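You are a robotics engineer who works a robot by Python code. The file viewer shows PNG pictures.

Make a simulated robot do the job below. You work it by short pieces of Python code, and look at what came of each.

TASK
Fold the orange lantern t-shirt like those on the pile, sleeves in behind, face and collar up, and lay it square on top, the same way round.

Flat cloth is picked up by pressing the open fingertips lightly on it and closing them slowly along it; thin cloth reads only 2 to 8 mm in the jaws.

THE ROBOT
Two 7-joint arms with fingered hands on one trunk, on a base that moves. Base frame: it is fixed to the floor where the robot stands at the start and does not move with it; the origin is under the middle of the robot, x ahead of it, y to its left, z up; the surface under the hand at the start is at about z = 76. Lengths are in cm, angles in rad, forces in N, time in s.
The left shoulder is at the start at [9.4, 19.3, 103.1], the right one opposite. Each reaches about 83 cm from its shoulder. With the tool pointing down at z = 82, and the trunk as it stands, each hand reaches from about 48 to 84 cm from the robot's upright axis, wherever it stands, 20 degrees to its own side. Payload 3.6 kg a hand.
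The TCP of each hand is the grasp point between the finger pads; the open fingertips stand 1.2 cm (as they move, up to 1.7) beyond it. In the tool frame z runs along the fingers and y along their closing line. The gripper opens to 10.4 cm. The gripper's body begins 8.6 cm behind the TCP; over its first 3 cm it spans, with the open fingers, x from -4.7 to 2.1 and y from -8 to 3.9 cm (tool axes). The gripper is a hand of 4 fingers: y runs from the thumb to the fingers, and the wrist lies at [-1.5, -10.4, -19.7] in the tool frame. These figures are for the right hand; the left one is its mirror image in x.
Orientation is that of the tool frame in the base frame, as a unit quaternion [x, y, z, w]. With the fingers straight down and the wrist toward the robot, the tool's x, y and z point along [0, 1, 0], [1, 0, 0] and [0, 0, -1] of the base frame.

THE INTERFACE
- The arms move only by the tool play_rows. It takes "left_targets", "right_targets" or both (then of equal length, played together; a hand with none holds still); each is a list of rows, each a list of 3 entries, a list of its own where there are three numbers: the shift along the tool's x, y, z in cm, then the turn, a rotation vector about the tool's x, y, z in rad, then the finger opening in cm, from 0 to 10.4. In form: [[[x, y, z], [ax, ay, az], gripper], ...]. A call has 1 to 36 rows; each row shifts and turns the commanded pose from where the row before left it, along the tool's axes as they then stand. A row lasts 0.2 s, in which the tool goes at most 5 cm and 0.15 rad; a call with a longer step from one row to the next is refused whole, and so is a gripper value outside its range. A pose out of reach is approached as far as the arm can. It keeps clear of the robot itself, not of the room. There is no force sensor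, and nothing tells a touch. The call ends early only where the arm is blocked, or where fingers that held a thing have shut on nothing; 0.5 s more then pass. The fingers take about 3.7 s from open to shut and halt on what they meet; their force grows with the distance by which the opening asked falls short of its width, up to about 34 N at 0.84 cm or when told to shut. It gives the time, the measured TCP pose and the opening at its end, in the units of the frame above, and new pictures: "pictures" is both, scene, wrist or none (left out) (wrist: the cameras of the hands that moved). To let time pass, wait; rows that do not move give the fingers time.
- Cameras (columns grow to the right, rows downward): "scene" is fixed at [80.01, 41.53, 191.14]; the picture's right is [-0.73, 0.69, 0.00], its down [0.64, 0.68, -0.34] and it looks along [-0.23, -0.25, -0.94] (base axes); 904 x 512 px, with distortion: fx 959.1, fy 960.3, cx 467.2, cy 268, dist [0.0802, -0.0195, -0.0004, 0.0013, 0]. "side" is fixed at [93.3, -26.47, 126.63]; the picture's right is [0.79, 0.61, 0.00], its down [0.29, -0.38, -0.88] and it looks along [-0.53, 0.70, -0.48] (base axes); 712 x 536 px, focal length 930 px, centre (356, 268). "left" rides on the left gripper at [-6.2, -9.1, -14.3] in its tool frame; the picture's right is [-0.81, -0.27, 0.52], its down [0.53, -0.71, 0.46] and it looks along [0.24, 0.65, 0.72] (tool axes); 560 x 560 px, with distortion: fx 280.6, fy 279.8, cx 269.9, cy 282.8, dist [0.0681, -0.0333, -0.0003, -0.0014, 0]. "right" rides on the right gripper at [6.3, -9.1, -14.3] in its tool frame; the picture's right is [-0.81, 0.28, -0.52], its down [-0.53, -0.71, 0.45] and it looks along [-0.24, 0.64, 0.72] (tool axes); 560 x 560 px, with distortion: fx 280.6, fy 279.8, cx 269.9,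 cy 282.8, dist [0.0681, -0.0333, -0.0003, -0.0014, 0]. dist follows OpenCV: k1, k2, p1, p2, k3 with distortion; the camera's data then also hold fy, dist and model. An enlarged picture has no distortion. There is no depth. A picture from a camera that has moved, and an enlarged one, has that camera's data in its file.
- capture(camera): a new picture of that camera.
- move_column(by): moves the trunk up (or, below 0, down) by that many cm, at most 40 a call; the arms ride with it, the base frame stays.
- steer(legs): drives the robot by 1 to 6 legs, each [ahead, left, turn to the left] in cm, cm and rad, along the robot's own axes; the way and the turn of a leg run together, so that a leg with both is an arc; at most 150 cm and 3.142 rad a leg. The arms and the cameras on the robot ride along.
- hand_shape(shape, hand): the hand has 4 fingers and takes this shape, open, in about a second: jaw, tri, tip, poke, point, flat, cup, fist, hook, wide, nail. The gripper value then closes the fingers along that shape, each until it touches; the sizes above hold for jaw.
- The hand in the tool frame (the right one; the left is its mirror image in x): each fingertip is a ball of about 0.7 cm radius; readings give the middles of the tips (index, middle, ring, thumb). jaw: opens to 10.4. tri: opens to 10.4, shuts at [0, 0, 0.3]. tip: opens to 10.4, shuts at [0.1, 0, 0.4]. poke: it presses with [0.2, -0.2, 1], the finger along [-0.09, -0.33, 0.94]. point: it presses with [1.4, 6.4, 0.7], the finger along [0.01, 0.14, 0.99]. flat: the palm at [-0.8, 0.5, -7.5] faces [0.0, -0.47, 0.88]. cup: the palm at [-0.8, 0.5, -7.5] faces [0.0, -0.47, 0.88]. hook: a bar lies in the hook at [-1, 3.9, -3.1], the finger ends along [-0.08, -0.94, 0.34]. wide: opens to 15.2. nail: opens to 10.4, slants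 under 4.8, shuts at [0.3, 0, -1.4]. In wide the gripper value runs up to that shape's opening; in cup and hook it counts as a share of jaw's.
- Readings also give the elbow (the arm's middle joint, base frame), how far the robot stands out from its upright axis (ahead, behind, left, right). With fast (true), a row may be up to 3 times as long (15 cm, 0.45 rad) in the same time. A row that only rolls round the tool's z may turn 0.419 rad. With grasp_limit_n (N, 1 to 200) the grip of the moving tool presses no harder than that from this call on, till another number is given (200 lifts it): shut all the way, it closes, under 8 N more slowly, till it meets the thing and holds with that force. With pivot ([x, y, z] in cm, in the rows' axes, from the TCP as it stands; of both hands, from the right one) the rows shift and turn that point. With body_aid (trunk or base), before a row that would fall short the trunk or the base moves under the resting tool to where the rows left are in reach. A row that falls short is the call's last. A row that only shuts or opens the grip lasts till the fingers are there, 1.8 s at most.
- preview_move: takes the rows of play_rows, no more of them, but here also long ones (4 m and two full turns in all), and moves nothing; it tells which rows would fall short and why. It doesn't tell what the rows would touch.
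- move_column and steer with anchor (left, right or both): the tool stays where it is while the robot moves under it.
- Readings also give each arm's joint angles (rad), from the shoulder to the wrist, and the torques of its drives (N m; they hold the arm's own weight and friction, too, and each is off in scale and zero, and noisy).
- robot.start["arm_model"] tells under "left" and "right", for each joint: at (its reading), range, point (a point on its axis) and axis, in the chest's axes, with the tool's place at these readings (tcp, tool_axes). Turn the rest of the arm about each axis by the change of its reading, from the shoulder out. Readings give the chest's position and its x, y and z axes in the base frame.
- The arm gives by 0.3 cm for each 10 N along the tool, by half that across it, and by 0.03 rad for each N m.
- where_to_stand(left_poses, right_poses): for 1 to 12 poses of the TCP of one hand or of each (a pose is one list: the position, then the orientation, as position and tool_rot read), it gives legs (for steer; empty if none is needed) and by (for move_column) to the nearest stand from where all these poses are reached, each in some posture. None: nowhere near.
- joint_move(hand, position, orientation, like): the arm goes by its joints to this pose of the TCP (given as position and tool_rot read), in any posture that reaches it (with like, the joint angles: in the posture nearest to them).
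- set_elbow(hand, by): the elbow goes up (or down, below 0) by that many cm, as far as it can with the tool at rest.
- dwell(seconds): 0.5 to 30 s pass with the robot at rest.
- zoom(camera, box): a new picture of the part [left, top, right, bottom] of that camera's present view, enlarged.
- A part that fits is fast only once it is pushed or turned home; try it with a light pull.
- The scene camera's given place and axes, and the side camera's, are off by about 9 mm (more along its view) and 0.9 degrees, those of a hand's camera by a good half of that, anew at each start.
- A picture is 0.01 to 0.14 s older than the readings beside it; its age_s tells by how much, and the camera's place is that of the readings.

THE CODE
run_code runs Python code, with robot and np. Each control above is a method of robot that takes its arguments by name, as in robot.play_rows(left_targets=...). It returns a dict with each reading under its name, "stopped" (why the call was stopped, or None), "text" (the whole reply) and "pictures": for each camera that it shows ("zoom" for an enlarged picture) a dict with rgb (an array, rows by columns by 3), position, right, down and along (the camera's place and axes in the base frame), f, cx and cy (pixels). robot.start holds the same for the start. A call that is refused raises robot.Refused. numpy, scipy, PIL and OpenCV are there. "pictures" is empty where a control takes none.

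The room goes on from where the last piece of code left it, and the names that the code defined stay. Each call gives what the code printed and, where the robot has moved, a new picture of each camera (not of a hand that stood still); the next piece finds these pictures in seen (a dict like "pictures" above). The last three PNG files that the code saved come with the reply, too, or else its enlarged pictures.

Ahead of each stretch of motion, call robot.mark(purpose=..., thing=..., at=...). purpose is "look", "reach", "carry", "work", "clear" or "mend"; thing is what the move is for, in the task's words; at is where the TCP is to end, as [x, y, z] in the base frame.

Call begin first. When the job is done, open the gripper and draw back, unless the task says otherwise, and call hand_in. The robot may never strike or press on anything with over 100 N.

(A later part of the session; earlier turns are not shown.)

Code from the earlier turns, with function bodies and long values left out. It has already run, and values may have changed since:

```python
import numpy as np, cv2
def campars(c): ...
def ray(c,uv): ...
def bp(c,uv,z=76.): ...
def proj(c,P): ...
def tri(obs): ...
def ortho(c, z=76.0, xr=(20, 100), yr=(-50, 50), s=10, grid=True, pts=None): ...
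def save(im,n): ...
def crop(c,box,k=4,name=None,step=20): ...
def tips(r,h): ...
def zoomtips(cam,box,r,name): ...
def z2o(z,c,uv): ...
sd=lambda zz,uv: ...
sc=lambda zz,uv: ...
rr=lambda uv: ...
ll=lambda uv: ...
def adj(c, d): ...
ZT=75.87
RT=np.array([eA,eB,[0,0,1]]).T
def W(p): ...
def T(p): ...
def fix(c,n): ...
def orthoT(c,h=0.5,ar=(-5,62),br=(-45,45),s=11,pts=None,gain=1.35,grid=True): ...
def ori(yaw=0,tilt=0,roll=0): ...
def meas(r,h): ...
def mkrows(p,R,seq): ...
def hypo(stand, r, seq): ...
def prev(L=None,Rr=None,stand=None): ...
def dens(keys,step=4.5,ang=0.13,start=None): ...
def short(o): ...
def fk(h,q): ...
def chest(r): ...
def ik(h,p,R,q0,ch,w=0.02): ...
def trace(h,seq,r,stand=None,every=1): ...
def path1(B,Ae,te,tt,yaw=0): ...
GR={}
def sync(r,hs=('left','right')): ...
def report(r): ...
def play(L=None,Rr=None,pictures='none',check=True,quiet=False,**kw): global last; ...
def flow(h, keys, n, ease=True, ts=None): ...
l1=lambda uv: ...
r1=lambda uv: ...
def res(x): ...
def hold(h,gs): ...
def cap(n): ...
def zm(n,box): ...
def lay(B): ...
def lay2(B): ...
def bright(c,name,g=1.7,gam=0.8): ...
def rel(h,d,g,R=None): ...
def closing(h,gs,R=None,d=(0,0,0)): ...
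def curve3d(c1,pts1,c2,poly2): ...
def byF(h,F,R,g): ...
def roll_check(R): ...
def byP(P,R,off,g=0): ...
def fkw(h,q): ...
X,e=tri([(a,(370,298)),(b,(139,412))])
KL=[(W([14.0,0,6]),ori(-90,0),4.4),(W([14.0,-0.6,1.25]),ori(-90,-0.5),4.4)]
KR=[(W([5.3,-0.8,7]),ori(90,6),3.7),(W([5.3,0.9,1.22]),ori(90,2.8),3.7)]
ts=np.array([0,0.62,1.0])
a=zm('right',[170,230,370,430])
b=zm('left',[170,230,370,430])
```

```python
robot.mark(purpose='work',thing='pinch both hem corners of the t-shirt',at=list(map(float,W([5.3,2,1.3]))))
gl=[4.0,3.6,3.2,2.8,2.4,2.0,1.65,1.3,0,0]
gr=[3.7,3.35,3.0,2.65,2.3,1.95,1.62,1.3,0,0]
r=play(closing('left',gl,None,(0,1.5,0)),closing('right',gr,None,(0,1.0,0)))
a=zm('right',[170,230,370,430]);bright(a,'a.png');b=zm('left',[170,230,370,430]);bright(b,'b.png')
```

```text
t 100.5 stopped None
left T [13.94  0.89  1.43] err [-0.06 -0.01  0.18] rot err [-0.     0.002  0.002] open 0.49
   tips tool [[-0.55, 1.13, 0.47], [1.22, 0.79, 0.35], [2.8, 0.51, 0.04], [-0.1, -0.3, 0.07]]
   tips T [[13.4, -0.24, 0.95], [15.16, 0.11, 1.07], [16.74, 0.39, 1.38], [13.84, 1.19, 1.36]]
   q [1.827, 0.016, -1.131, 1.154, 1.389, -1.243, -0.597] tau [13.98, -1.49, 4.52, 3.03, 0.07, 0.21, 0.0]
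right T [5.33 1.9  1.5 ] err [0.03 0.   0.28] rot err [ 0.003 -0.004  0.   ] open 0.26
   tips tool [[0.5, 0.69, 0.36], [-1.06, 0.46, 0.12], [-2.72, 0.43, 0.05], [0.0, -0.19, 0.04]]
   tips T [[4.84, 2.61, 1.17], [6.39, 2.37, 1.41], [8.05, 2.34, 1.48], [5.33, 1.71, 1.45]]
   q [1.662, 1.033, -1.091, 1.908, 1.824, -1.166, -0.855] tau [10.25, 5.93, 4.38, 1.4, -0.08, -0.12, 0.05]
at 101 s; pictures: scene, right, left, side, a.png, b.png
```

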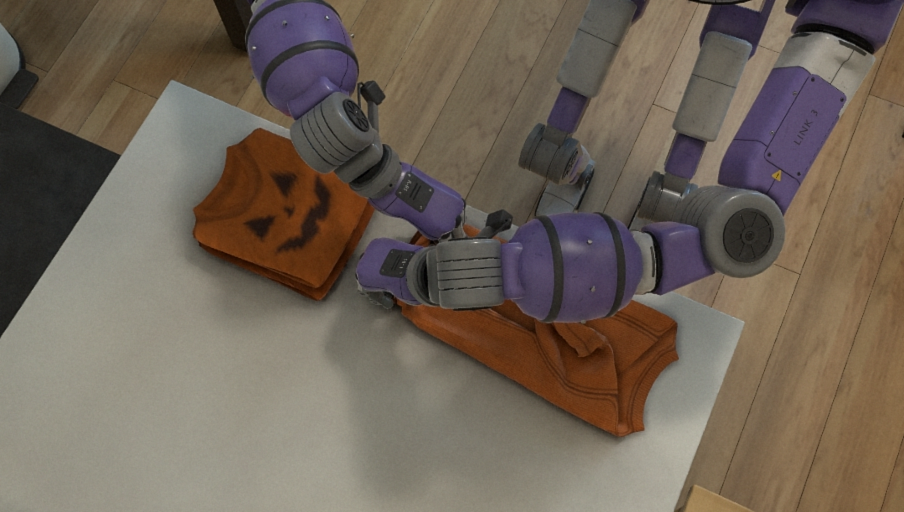

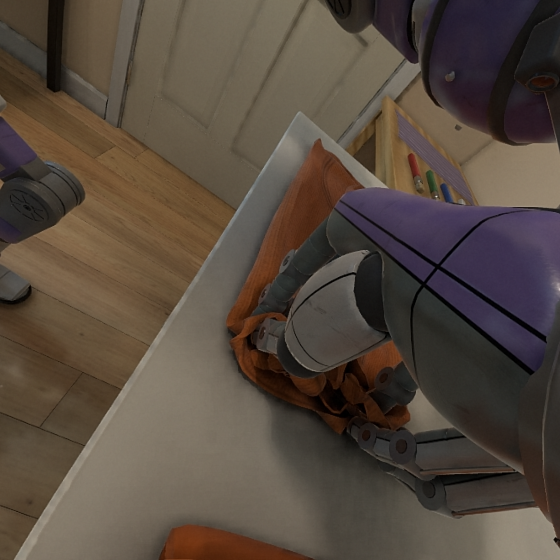

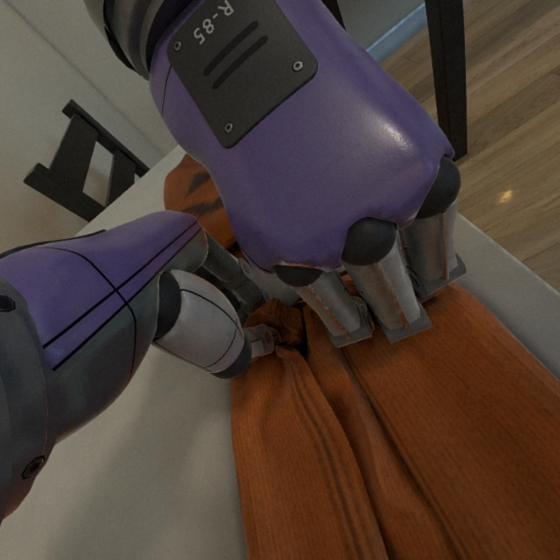

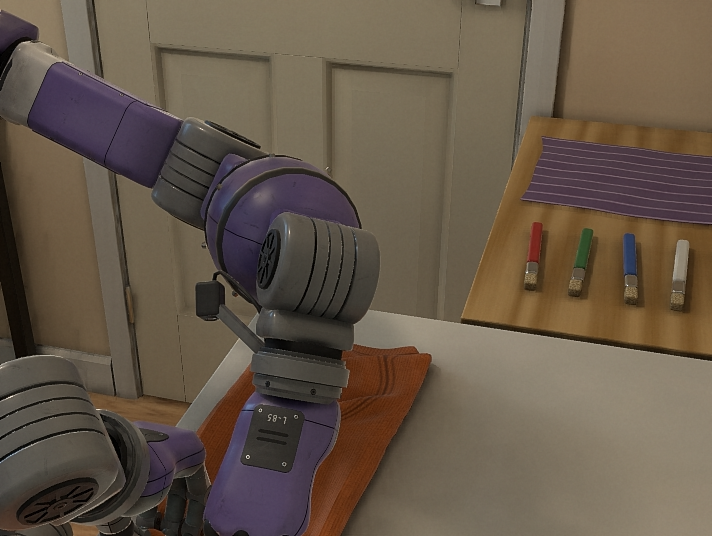

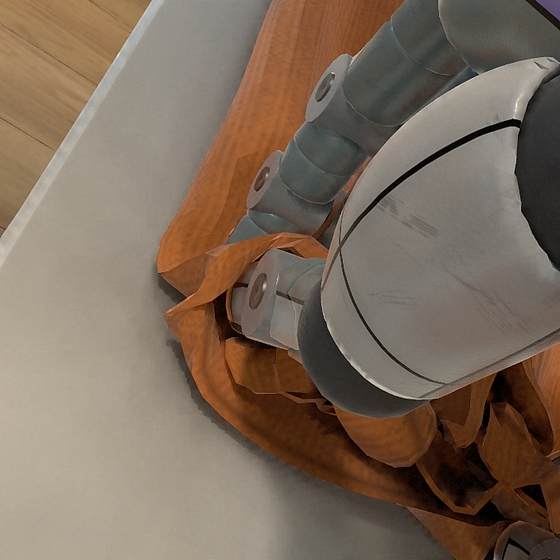

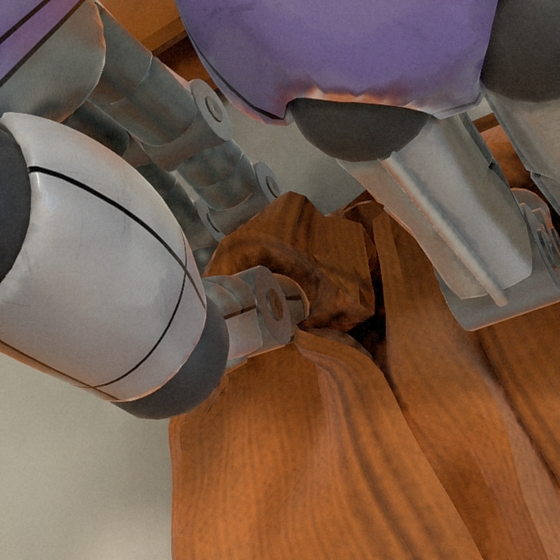

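```python
robot.mark(purpose='work',thing='fold the t-shirt in half, hem to shoulders',at=list(map(float,W([5.5,27,5]))))
KL=[(W([14.5,1.1,4.5]),ori(-90,-2),0),(W([15.6,2.7,9.0]),ori(-90,-3),0)]
KR=[(W([5.1,1.9,4.5]),ori(90,4),0),(W([4.8,3.3,9.0]),ori(90,4),0)]
r=play(flow('left',KL,8),flow('right',KR,8))
a=zm('right',[170,260,470,560]);bright(a,'a.png');b=zm('side',[80,380,360,536]);bright(b,'b.png')
```

```text
t 102.6 stopped None
left T [15.66  2.73  8.95] err [ 0.06  0.03 -0.05] rot err [ 0.004 -0.003  0.002] open 0.06
   tips tool [[-0.6, 1.28, 0.48], [1.22, 0.51, 0.34], [2.72, 0.07, -0.07], [-0.22, -0.34, 0.12]]
   tips T [[15.06, 1.48, 8.4], [16.88, 2.24, 8.59], [18.38, 2.66, 9.02], [15.44, 3.07, 8.85]]
   q [1.976, 0.002, -1.066, 1.103, 1.442, -1.398, -0.581] tau [16.86, -1.9, 5.75, 3.0, 0.43, 0.37, 0.03]
right T [4.76 3.29 8.99] err [-0.04 -0.01 -0.01] rot err [-0.003 -0.003  0.   ] open 0.06
   tips tool [[0.61, 0.65, 0.36], [-1.0, 0.41, 0.23], [-2.78, 0.34, 0.03], [0.11, -0.16, 0.1]]
   tips T [[4.15, 3.96, 8.67], [5.76, 3.71, 8.79], [7.54, 3.63, 8.99], [4.65, 3.14, 8.88]]
   q [1.808, 1.023, -1.04, 1.965, 1.904, -1.265, -0.712] tau [13.65, 4.17, 6.9, 0.27, 0.74, 0.89, 0.03]
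at 103 s; pictures: scene, right, left, side, a.png, b.png
```

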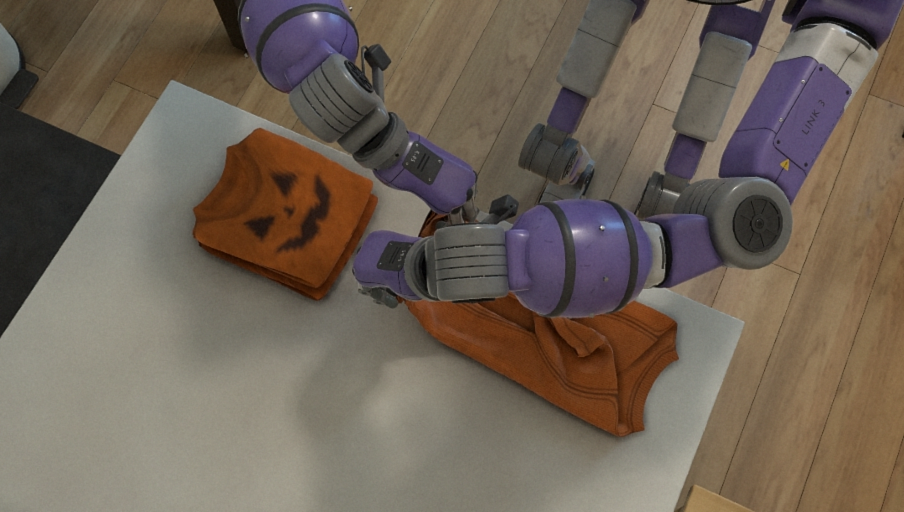

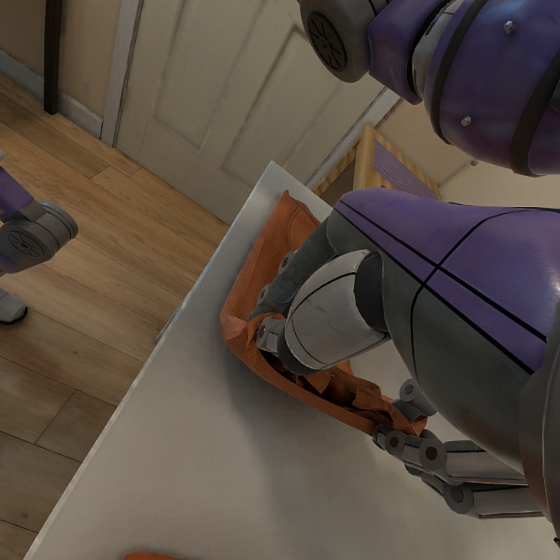

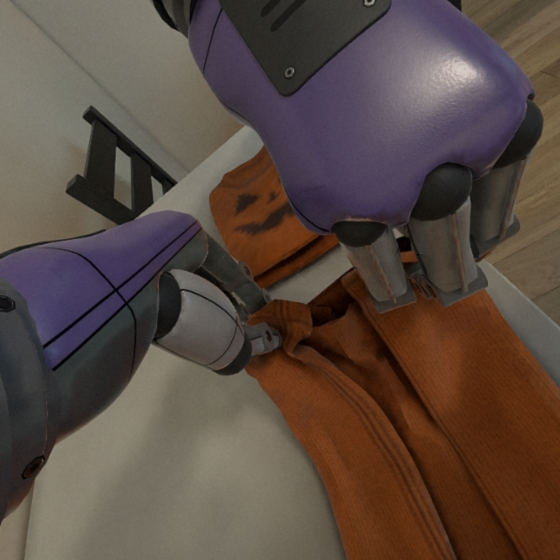

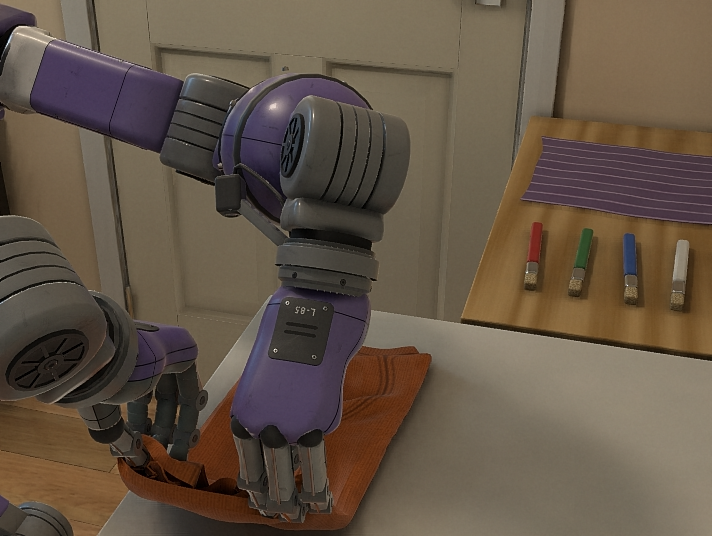

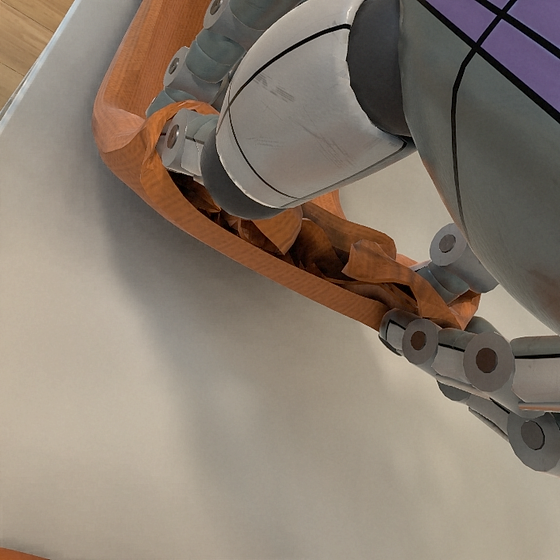

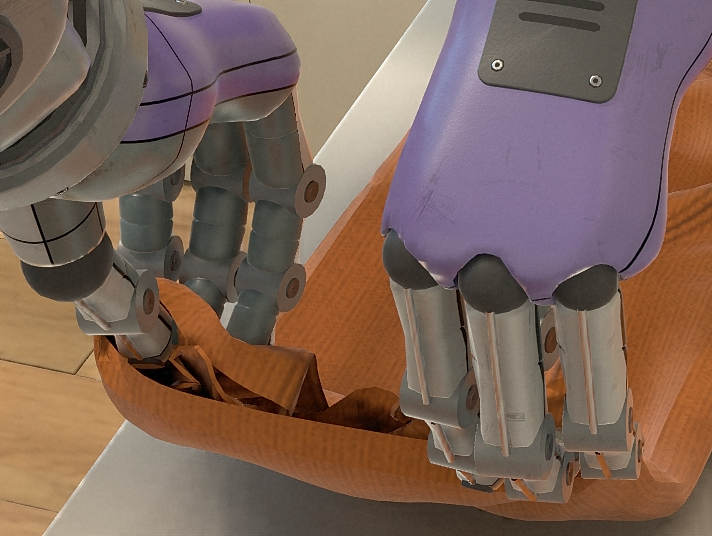

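```python
KL=[(W([15.9,7.4,13.8]),ori(-90,0),0),(W([16.1,14.3,15.6]),ori(-90,6),0),(W([16.4,21,13.3]),ori(-90,12),0)]
KR=[(W([5.1,7.9,13.0]),ori(90,1),0),(W([5.3,14.4,14.7]),ori(90,-5),0),(W([5.6,20.5,12.6]),ori(90,-11),0)]
ts=np.array([0,0.33,0.67,1])
r=play(flow('left',KL,15,ts=ts),flow('right',KR,15,ts=ts))
save(orthoT(cap('scene'),h=1.5,ar=(-3,32),br=(-10,42),s=17),'c.png')
```

```text
t 106.2 stopped None
left T [16.41 21.07 13.26] err [ 0.01  0.07 -0.04] rot err [0.004 0.    0.   ] open 0.06
   tips tool [[-0.6, 1.28, 0.48], [1.22, 0.51, 0.34], [2.72, 0.07, -0.07], [-0.22, -0.34, 0.12]]
   tips T [[15.81, 19.71, 13.05], [17.63, 20.5, 13.03], [19.13, 21.01, 13.34], [16.19, 21.37, 13.07]]
   q [1.824, 0.501, -0.792, 1.401, 1.738, -1.473, -0.794] tau [15.82, 0.7, 5.81, 3.02, 0.72, 0.4, 0.05]
right T [ 5.55 20.48 12.54] err [-0.05 -0.02 -0.06] rot err [-0.001  0.002  0.002] open 0.0
   tips tool [[0.61, 0.65, 0.36], [-1.17, 0.28, 0.2], [-2.81, 0.17, -0.03], [0.12, -0.08, 0.01]]
   tips T [[4.94, 21.05, 12.06], [6.72, 20.72, 12.29], [8.36, 20.66, 12.53], [5.43, 20.4, 12.55]]
   q [2.121, 0.396, -1.246, 1.763, 1.644, -1.431, -0.211] tau [17.19, 1.28, 7.09, 0.25, 0.3, 0.82, 0.0]
at 106 s; pictures: scene, right, left, side, c.png
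```

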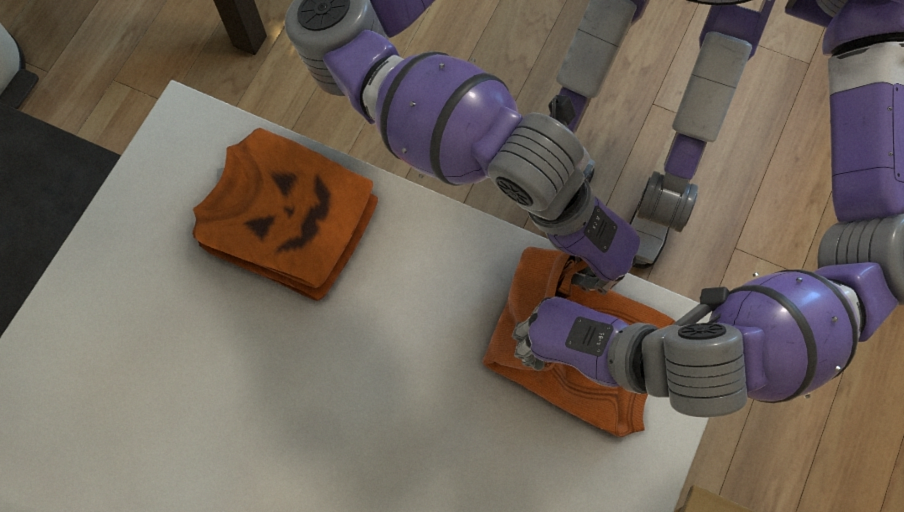

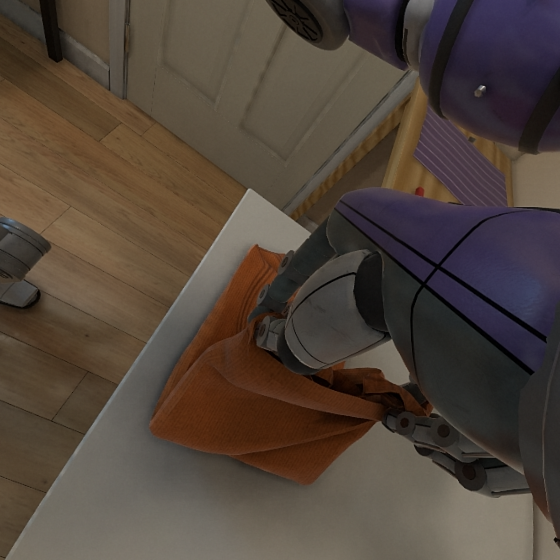

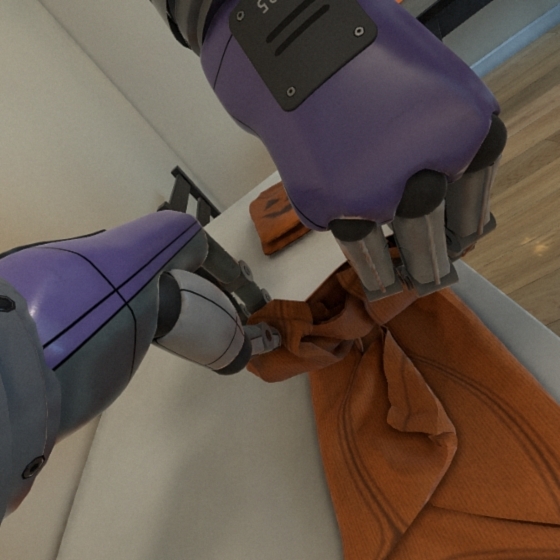

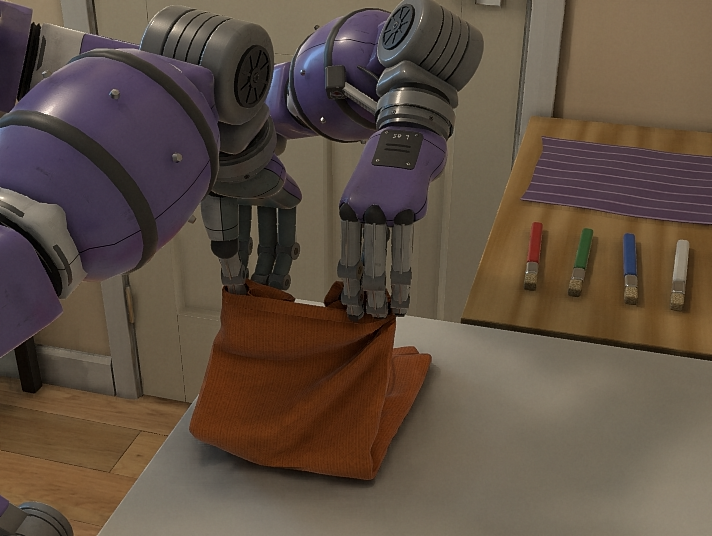

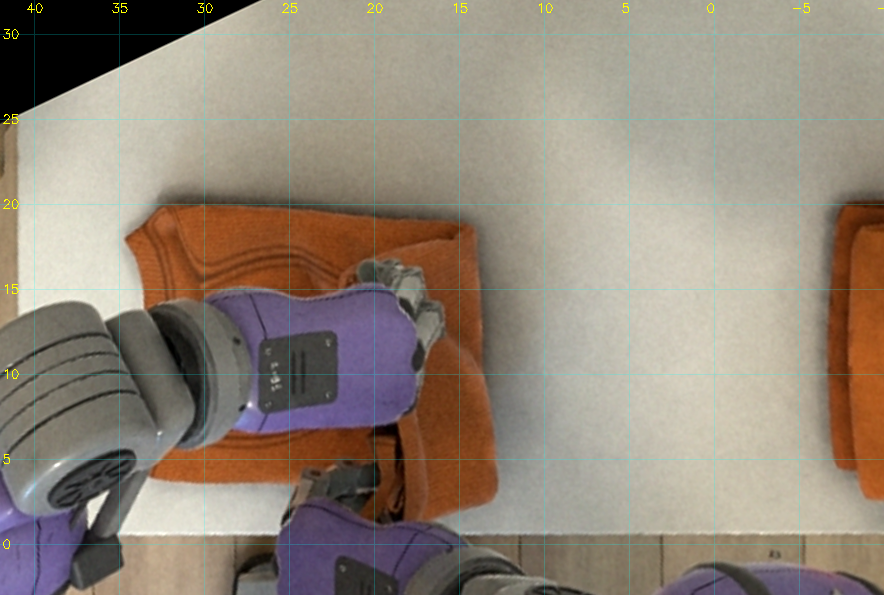

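```python
KL=[(W([16.6,24.9,9.3]),ori(-90,17),0),(W([16.7,27.0,5.0]),ori(-90,22),0)]
KR=[(W([5.8,25.3,9.0]),ori(90,-16),0),(W([6.0,27.8,4.8]),ori(90,-20),0)]
r=play(flow('left',KL,10),flow('right',KR,10))
save(orthoT(cap('scene'),h=1.5,ar=(-3,32),br=(-10,42),s=17),'c.png')
a=zm('side',[170,280,470,506]);bright(a,'a.png')
```

```text
t 108.8 stopped None
left T [16.66 27.01  4.93] err [-0.04  0.01 -0.07] rot err [-0.002 -0.003 -0.   ] open 0.03
   tips tool [[-0.6, 1.28, 0.48], [1.22, 0.51, 0.34], [2.72, 0.07, -0.07], [-0.21, -0.21, 0.13]]
   tips T [[16.06, 25.64, 4.97], [17.88, 26.4, 4.81], [19.38, 26.97, 5.03], [16.46, 27.15, 4.73]]
   q [1.56, 0.602, -0.661, 1.312, 1.859, -1.421, -1.138] tau [15.02, 2.18, 5.17, 3.76, 0.81, 0.33, 0.13]
right T [ 5.99 27.79  4.76] err [-0.01 -0.01 -0.04] rot err [ 0.003 -0.003  0.002] open 0.0
   tips tool [[0.61, 0.65, 0.36], [-1.17, 0.28, 0.2], [-2.81, 0.17, -0.03], [0.12, -0.08, 0.01]]
   tips T [[5.38, 28.28, 4.2], [7.16, 27.99, 4.48], [8.8, 27.97, 4.74], [5.87, 27.71, 4.78]]
   q [2.079, 0.101, -1.422, 1.511, 1.485, -1.401, -0.18] tau [18.3, 0.33, 7.16, 0.66, 0.09, 0.56, 0.07]
at 109 s; pictures: scene, right, left, side, c.png, a.png
```

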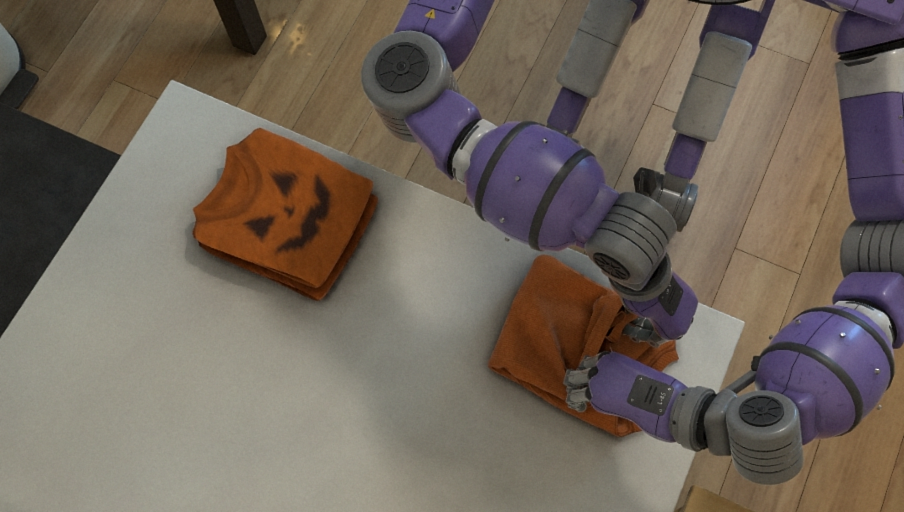

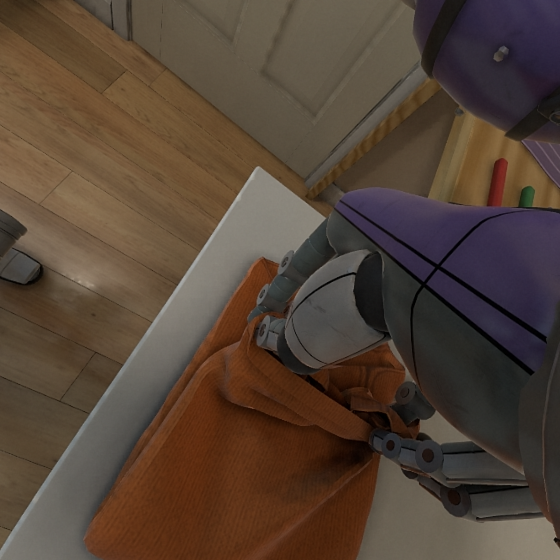

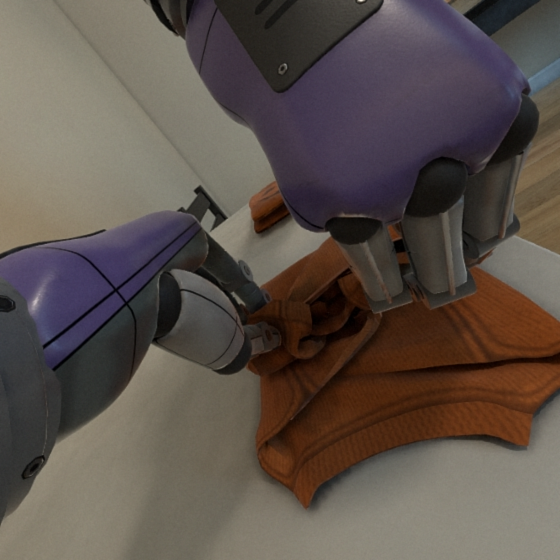

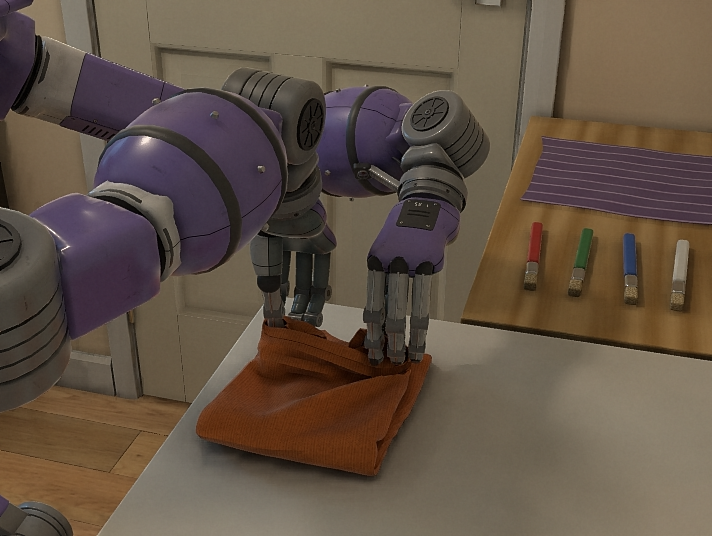

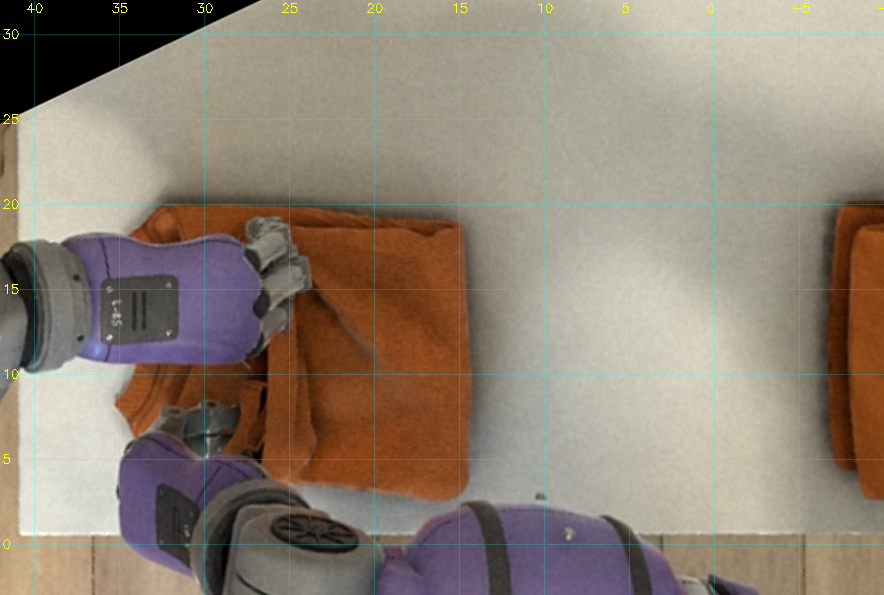

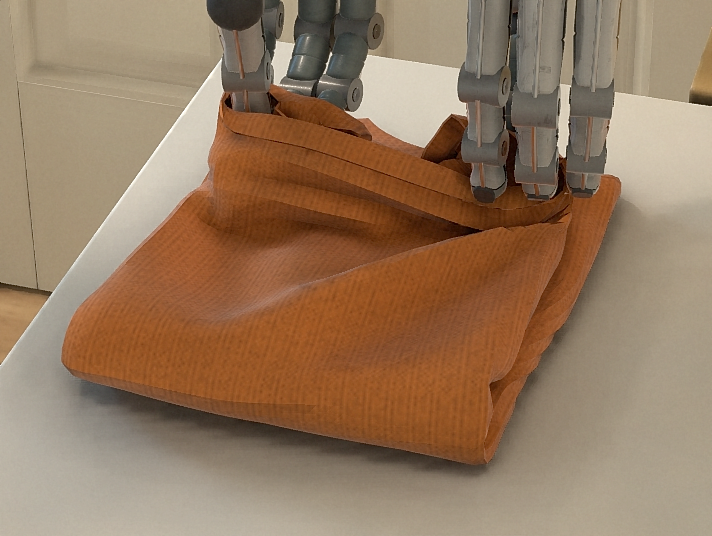

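```python
KL=[(W([16.9,29.2,4.4]),ori(-90,45),0)];KR=[(W([6.0,29.9,4.5]),ori(90,-46),0)]
r=play(flow('left',KL,7),flow('right',KR,7))
save(orthoT(cap('scene'),h=1.5,ar=(-3,32),br=(-10,42),s=17),'c.png')
a=zm('side',[170,280,470,506]);bright(a,'a.png')
```

```text
t 110.9 stopped None
left T [16.91 29.22  4.34] err [ 0.01  0.02 -0.06] rot err [-0.001 -0.004 -0.002] open 0.06
   tips tool [[-0.6, 1.28, 0.48], [1.05, 0.64, 0.27], [2.72, 0.07, -0.07], [-0.21, -0.21, 0.13]]
   tips T [[16.31, 27.98, 4.9], [17.96, 28.57, 4.61], [19.63, 29.21, 4.45], [16.71, 29.28, 4.1]]
   q [1.431, 0.562, -0.496, 1.063, 2.159, -1.497, -1.456] tau [14.74, 4.35, 4.34, 5.04, 1.02, 0.12, 0.12]
right T [ 5.95 29.84  4.49] err [-0.05 -0.06 -0.01] rot err [ 0.002 -0.003 -0.001] open 0.0
   tips tool [[0.67, 0.8, 0.37], [-1.17, 0.28, 0.2], [-2.81, 0.17, -0.03], [0.12, 0.03, 0.02]]
   tips T [[5.28, 30.13, 3.66], [7.12, 29.89, 4.15], [8.76, 29.98, 4.4], [5.83, 29.85, 4.45]]
   q [2.187, -0.314, -1.595, 0.993, 1.525, -1.695, -0.26] tau [17.03, 1.27, 5.75, -0.26, -0.05, -0.17, 0.05]
at 112 s; pictures: scene, right, left, side, c.png, a.png
```

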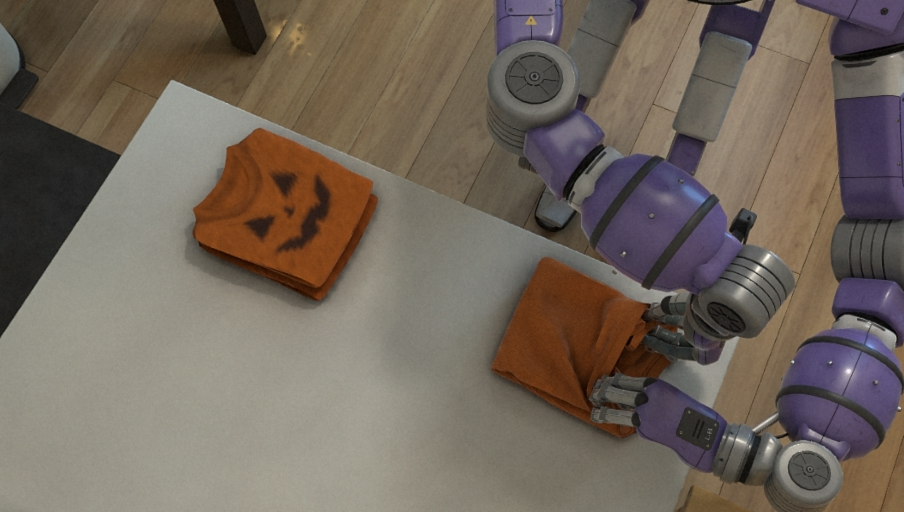

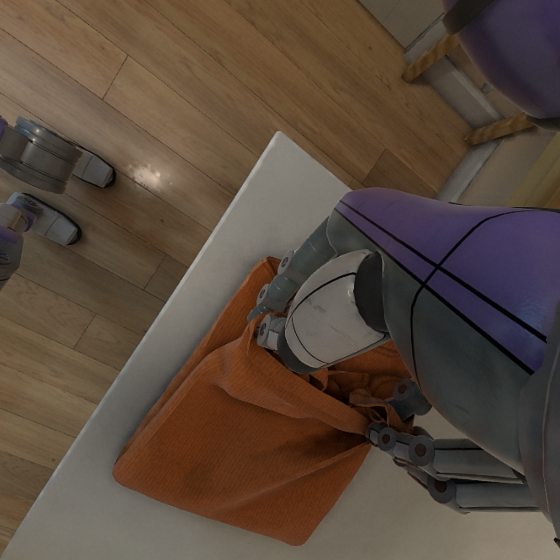

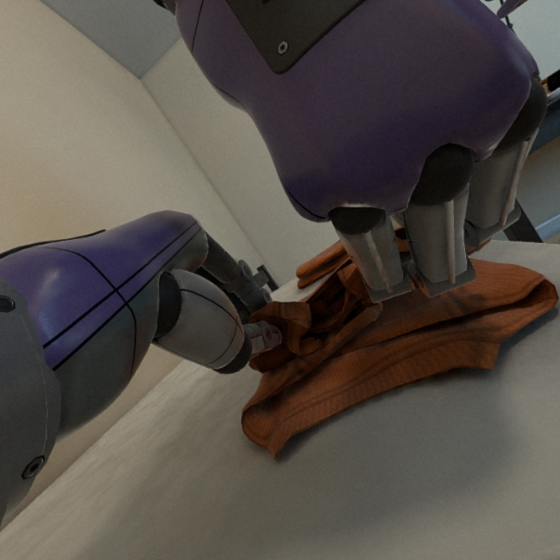

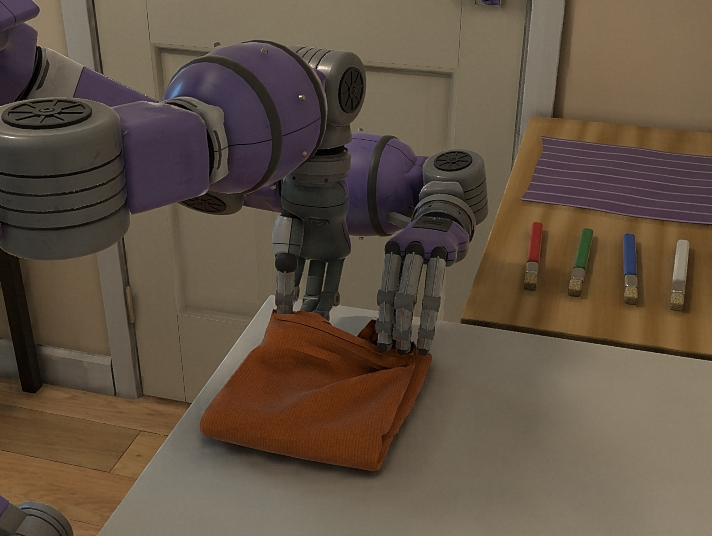

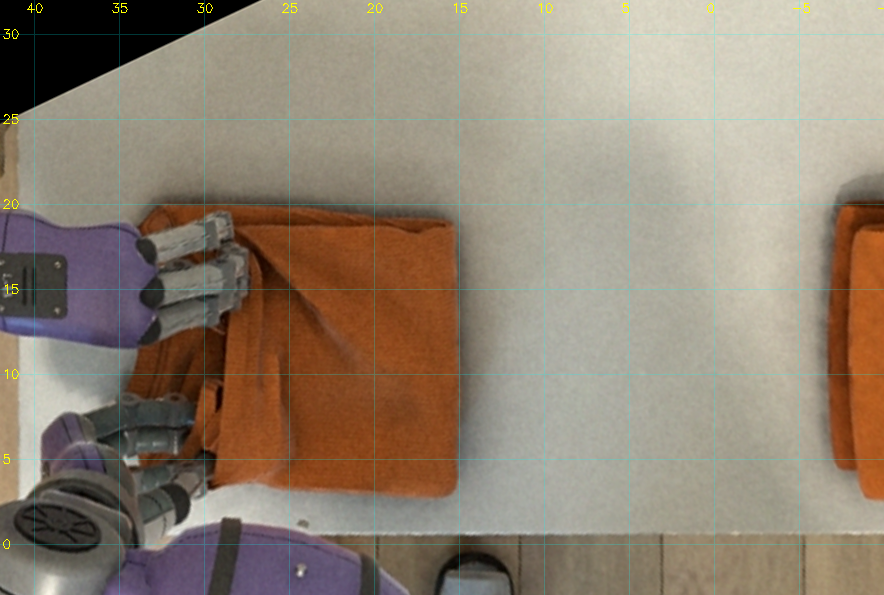

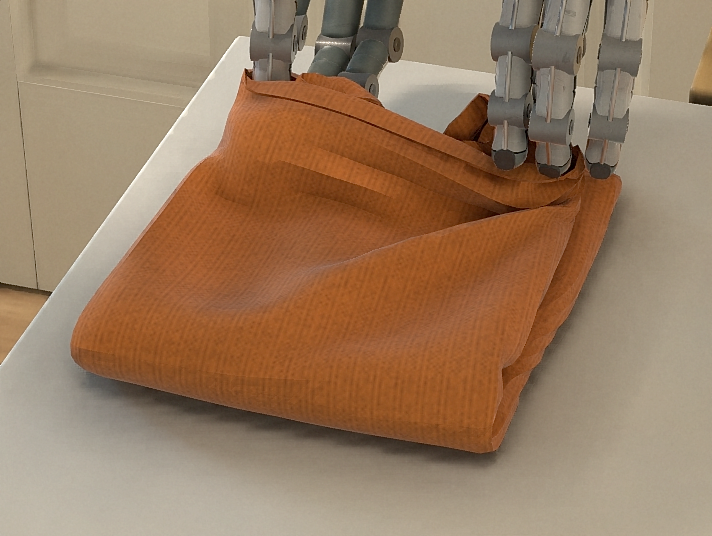

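```python
robot.mark(purpose='clear',thing='hem of the folded t-shirt',at=list(map(float,W([16,32,12]))))
L=[rel('left',[0,0.1,-0.1],1.3),rel('left',[0,0.3,-0.2],1.8),rel('left',[0,0.6,-0.2],2.2),rel('left',[0,1.3,0.0],2.2),rel('left',[0,2.4,0.6],2.2),rel('left',[0,3.6,1.6],2.2),rel('left',[0,4.6,3.2],2.5,ori(-90,42)),rel('left',[0,5,5.2],2.9,ori(-90,37)),rel('left',[0,5,7.2],3.3,ori(-90,31)),rel('left',[0,4.8,8.6],3.7,ori(-90,26)),rel('left',[0,4.6,9.2],4.1,ori(-90,23))]
Rr=[rel('right',[0,0.1,0],1.3),rel('right',[0,0.3,-0.1],1.8),rel('right',[0,0.6,0],2.2),rel('right',[0,1.2,0.4],2.2,ori(90,-44)),rel('right',[0,1.9,1.2],2.2,ori(90,-41)),rel('right',[0,2.5,2.4],2.2,ori(90,-37)),rel('right',[0,2.6,4.0],2.5,ori(90,-32)),rel('right',[0,1.8,5.8],2.9,ori(90,-26)),rel('right',[0,-0.2,7.3],3.3,ori(90,-20)),rel('right',[0,-3,8.2],3.7,ori(90,-14)),rel('right',[0,-5,8.5],4.1,ori(90,-10))]
r=play(L,Rr)
save(orthoT(cap('scene'),h=1.5,ar=(-3,32),br=(-10,42),s=17),'c.png')
a=zm('side',[170,280,470,506]);bright(a,'a.png')
```

```text
t 116.1 stopped None
left T [16.89 33.94 13.57] err [-0.01  0.14 -0.03] rot err [0.002 0.002 0.001] open 4.0
   tips tool [[-0.62, 2.85, 0.45], [1.13, 2.84, 0.5], [2.82, 2.83, -0.02], [0.01, -2.83, 0.36]]
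   tips T [[16.27, 31.14, 14.26], [18.02, 31.13, 14.21], [19.71, 31.34, 14.68], [16.89, 36.41, 12.14]]
   q [1.719, 0.695, -0.6, 1.227, 1.967, -1.611, -1.105] tau [14.32, 2.59, 5.42, 3.4, 1.02, 0.33, 0.04]
right T [ 5.98 24.87 12.98] err [-0.02 -0.03 -0.02] rot err [ 0.001 -0.001  0.004] open 3.97
   tips tool [[0.6, 2.79, 0.42], [-1.1, 2.79, 0.41], [-2.81, 2.73, 0.18], [-0.01, -2.99, 0.28]]
   tips T [[5.37, 27.54, 12.08], [7.07, 27.55, 12.1], [8.78, 27.54, 12.33], [6.01, 21.88, 13.22]]
   q [2.206, 0.293, -1.346, 1.663, 1.682, -1.33, -0.199] tau [17.88, 0.93, 6.85, -0.3, 0.33, 0.75, -0.01]
at 116 s; pictures: scene, right, left, side, c.png, a.png
```

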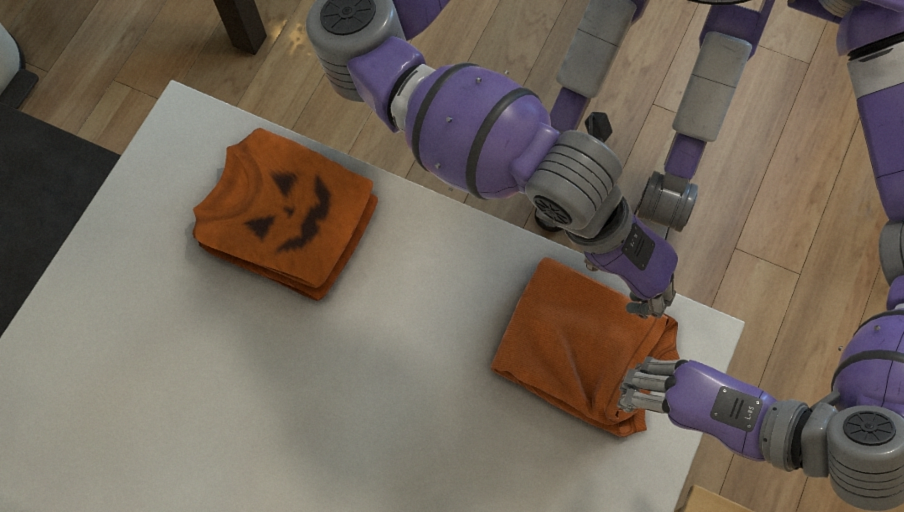

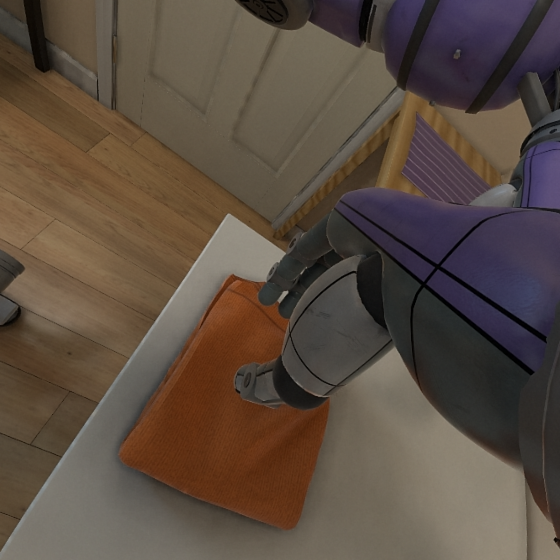

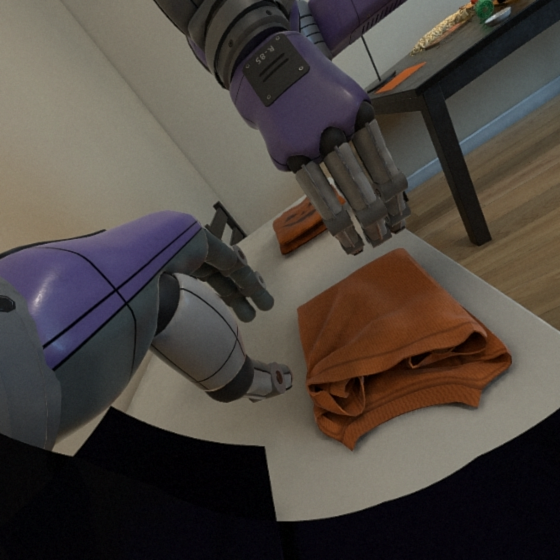

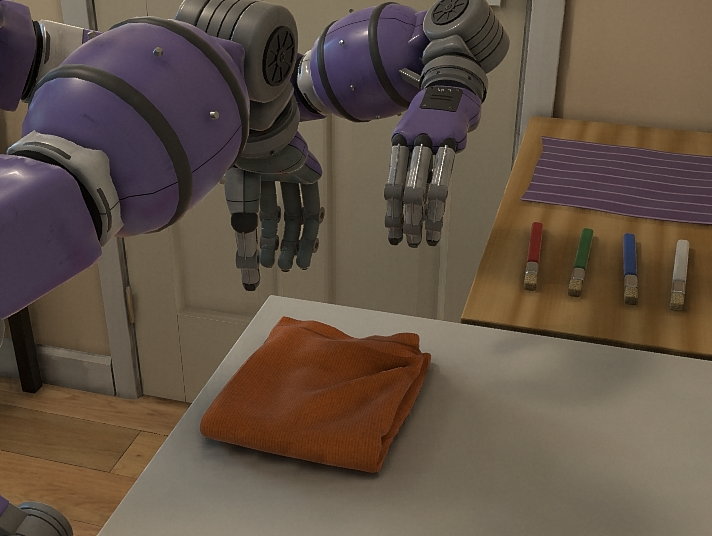

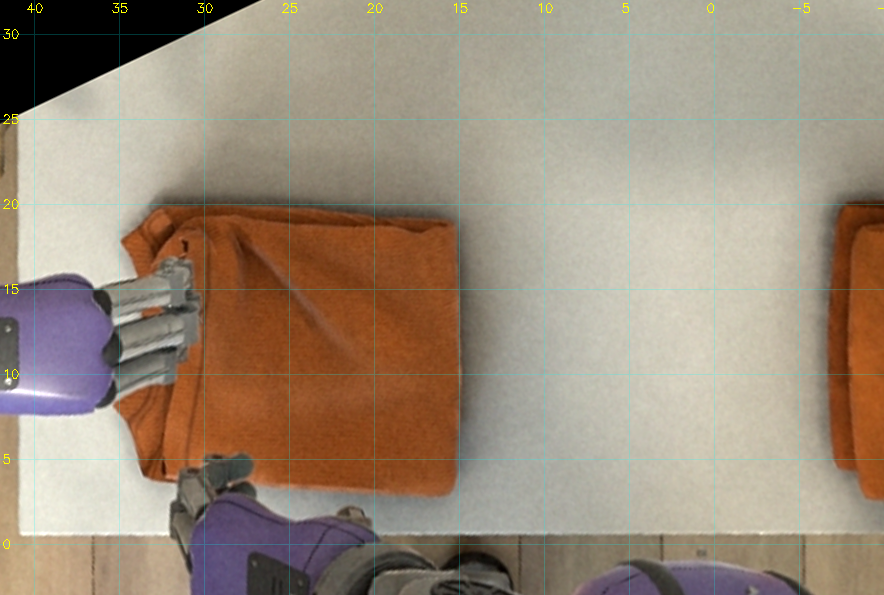

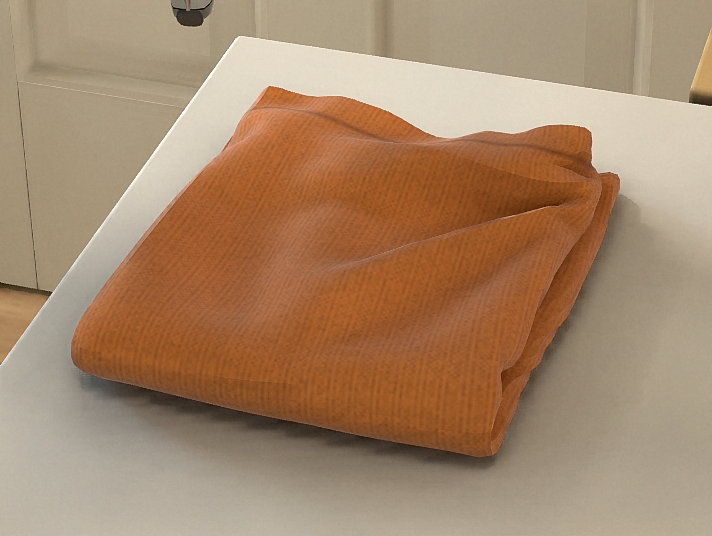

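```python
cc,cl,cr,cs=cap('scene'),cap('left'),cap('right'),cap('side')
X,e=tri([(cc,(253,52)),(cl,(482,243))]);print('dark table leg foot',T(X),e)
leg=T(X)
p,v=ray(cl,[(418,90)]);p=T(p);v=v[0]@RT;s=((leg[:2]-p[:2])@v[:2])/(v[:2]@v[:2]);print('its top corner',p+v*s)
print('fold apex',[np.round(T(tri(o)[0]),2) for o in ([(cs,(202,430)),(cr,(120,455)),(cc,(541,259))],[(cs,(381,466)),(cr,(294,528)),(cc,(491,367))])])
print('tips',[np.round(T(tri(o)[0]),2) for o in ([(cl,(351,449)),(cc,(646,430))],)],T(bp(cl,[(476,408),(511,360),(322,432)],ZT+0.5)))
def pathC(A,s):
    y=-90*s
    return [(W([A,16,8]),ori(y,-5*s),4.2),(W([A,16.3,1.8]),ori(y,-7*s),4.2),(W([A,17.5,2.6]),ori(y,-25*s),0),(W([A,15,15]),ori(y,-15*s),0),(W([A,5,24]),ori(y,5*s),0),(W([A,-22,24]),ori(y,40*s),0),(W([A,-20,18]),ori(y,45*s),0),(W([A,-10,6]),ori(y,50*s),0),(W([A,-5,7]),ori(y,45*s),2)]
for st in((-41.5,-1,0),(-39,-1,0),(-39,-5,0),(-37,-3,0)):
    # hands ride along with the base: start from the present pose in the robot's frame
    o=prev(pathC(16.2,1),pathC(5.8,-1),stand=st);print(st,short(o))
```

```text
dark table leg foot [-45.641 -73.254 -77.24 ] [0.9212306393623731, 0.9212306393623781]
its top corner [-43.967 -73.989  -2.379]
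fold apex [array([ 3.46, 15.4 ,  1.64]), array([19.12, 15.37,  1.86])]
tips [array([17.6 , 35.01,  0.26])] [[ 7.825 35.81   0.5  ]
 [ 3.81  33.654  0.5  ]
 [19.675 32.799  0.5  ]]
(-41.5, -1, 0) left: ok | right: ok
(-39, -1, 0) left: ok | right: ok
(-39, -5, 0) left: ok | right: ok
(-37, -3, 0) left: ok | right: ok
at 116 s; pictures: scene, side
```

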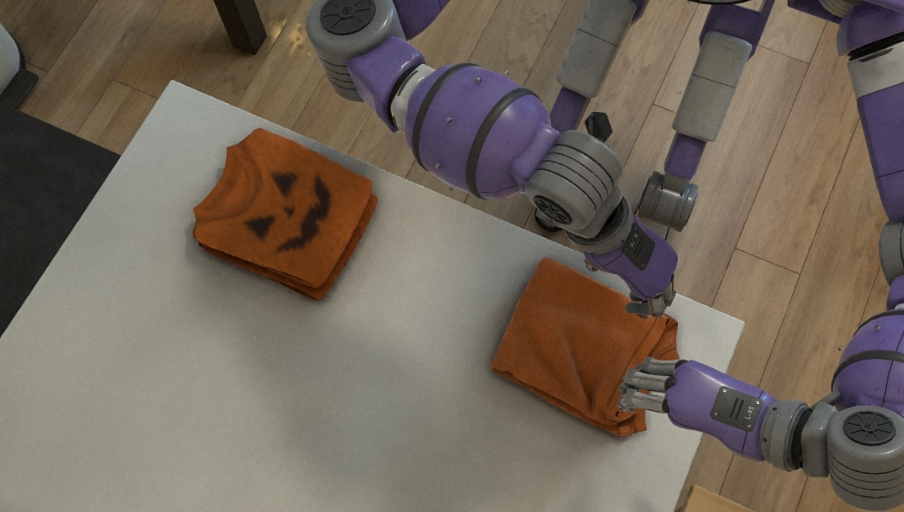

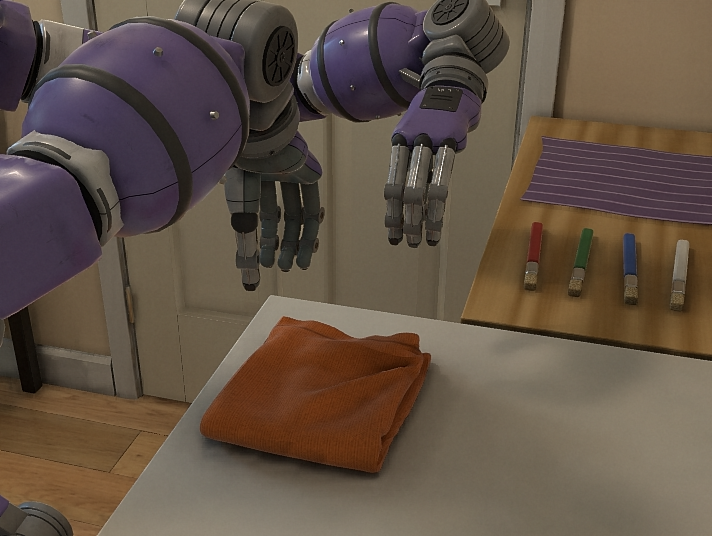

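```python
robot.mark(purpose='reach',thing='fold end of the folded t-shirt',at=list(map(float,W([16.2,16.3,1.4]))))
last=robot.steer(legs=[[1.0,-16.0,0.0]]);g_=dict(GR);sync(last);GR.update(g_);print(last['robot x, y, heading'],T([*last['robot x, y, heading'][:2],0]),last['stopped'])
def two(h,A,inner,outer):
    # pose from the middles of the tips, each (B,h); the inner tip is on the left
    d=np.array(inner)-np.array(outer);sp=np.hypot(*d);ang=np.degrees(np.arctan2(d[1],d[0]));dz=np.degrees(0.1/sp)
    R=ori(-90,-ang+dz) if h=='left' else ori(90,ang+dz)
    m=(np.array(inner)+np.array(outer))/2
    return (W([A,m[0],m[1]])-R@np.array([0,0,0.36]),R,sp-1.45)
kl=two('left',16.2,(18.9,1.3),(13.6,0.8));kr=two('right',5.8,(18.9,1.3),(13.6,0.8))
print(T(kl[0]),kl[2],T(kr[0]))
ts=np.array([0,0.6,1.0])
r=play(flow('left',[(kl[0]+[0,0,4.5],kl[1],kl[2]),kl],14,ts=ts),flow('right',[(kr[0]+[0,0,4.5],kr[1],kr[2]),kr],14,ts=ts))
a=zm('side',[170,330,450,536]);bright(a,'a.png');b=zm('right',[170,240,450,520]);bright(b,'b.png')
```

```text
[10.25, -13.92, 0.369] [-39.794   0.691 -75.87 ] None
[16.2   16.223  1.409] 3.8735326616824644 [ 5.8   16.209  1.408]
t 121.3 stopped None
left T [16.2  16.1   1.71] err [-0.   -0.13  0.3 ] rot err [-0.001 -0.004  0.004] open 3.94
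   tips tool [[-0.57, 2.72, 0.4], [1.13, 2.65, 0.44], [2.81, 2.61, -0.04], [0.01, -2.83, 0.36]]
   tips T [[15.64, 13.41, 1.11], [17.34, 13.49, 1.08], [19.02, 13.5, 1.57], [16.19, 18.94, 1.56]]
   q [1.656, 0.675, -0.841, 1.454, 1.569, -1.525, -0.955] tau [11.85, 1.91, 3.91, 2.45, 0.15, 0.14, 0.04]
right T [ 5.78 16.16  1.72] err [-0.02 -0.05  0.31] rot err [ 0.005 -0.004  0.003] open 3.94
   tips tool [[0.54, 2.71, 0.36], [-1.08, 2.62, 0.36], [-2.83, 2.82, 0.19], [0.07, -2.8, 0.25]]
   tips T [[5.24, 18.9, 1.68], [6.86, 18.81, 1.67], [8.6, 18.99, 1.87], [5.72, 13.41, 1.14]]
   q [1.89, 0.265, -1.415, 1.676, 1.449, -0.923, -0.255] tau [13.92, 0.63, 5.55, 1.24, -0.06, 0.36, 0.01]
at 122 s; pictures: scene, right, left, side, a.png, b.png
```

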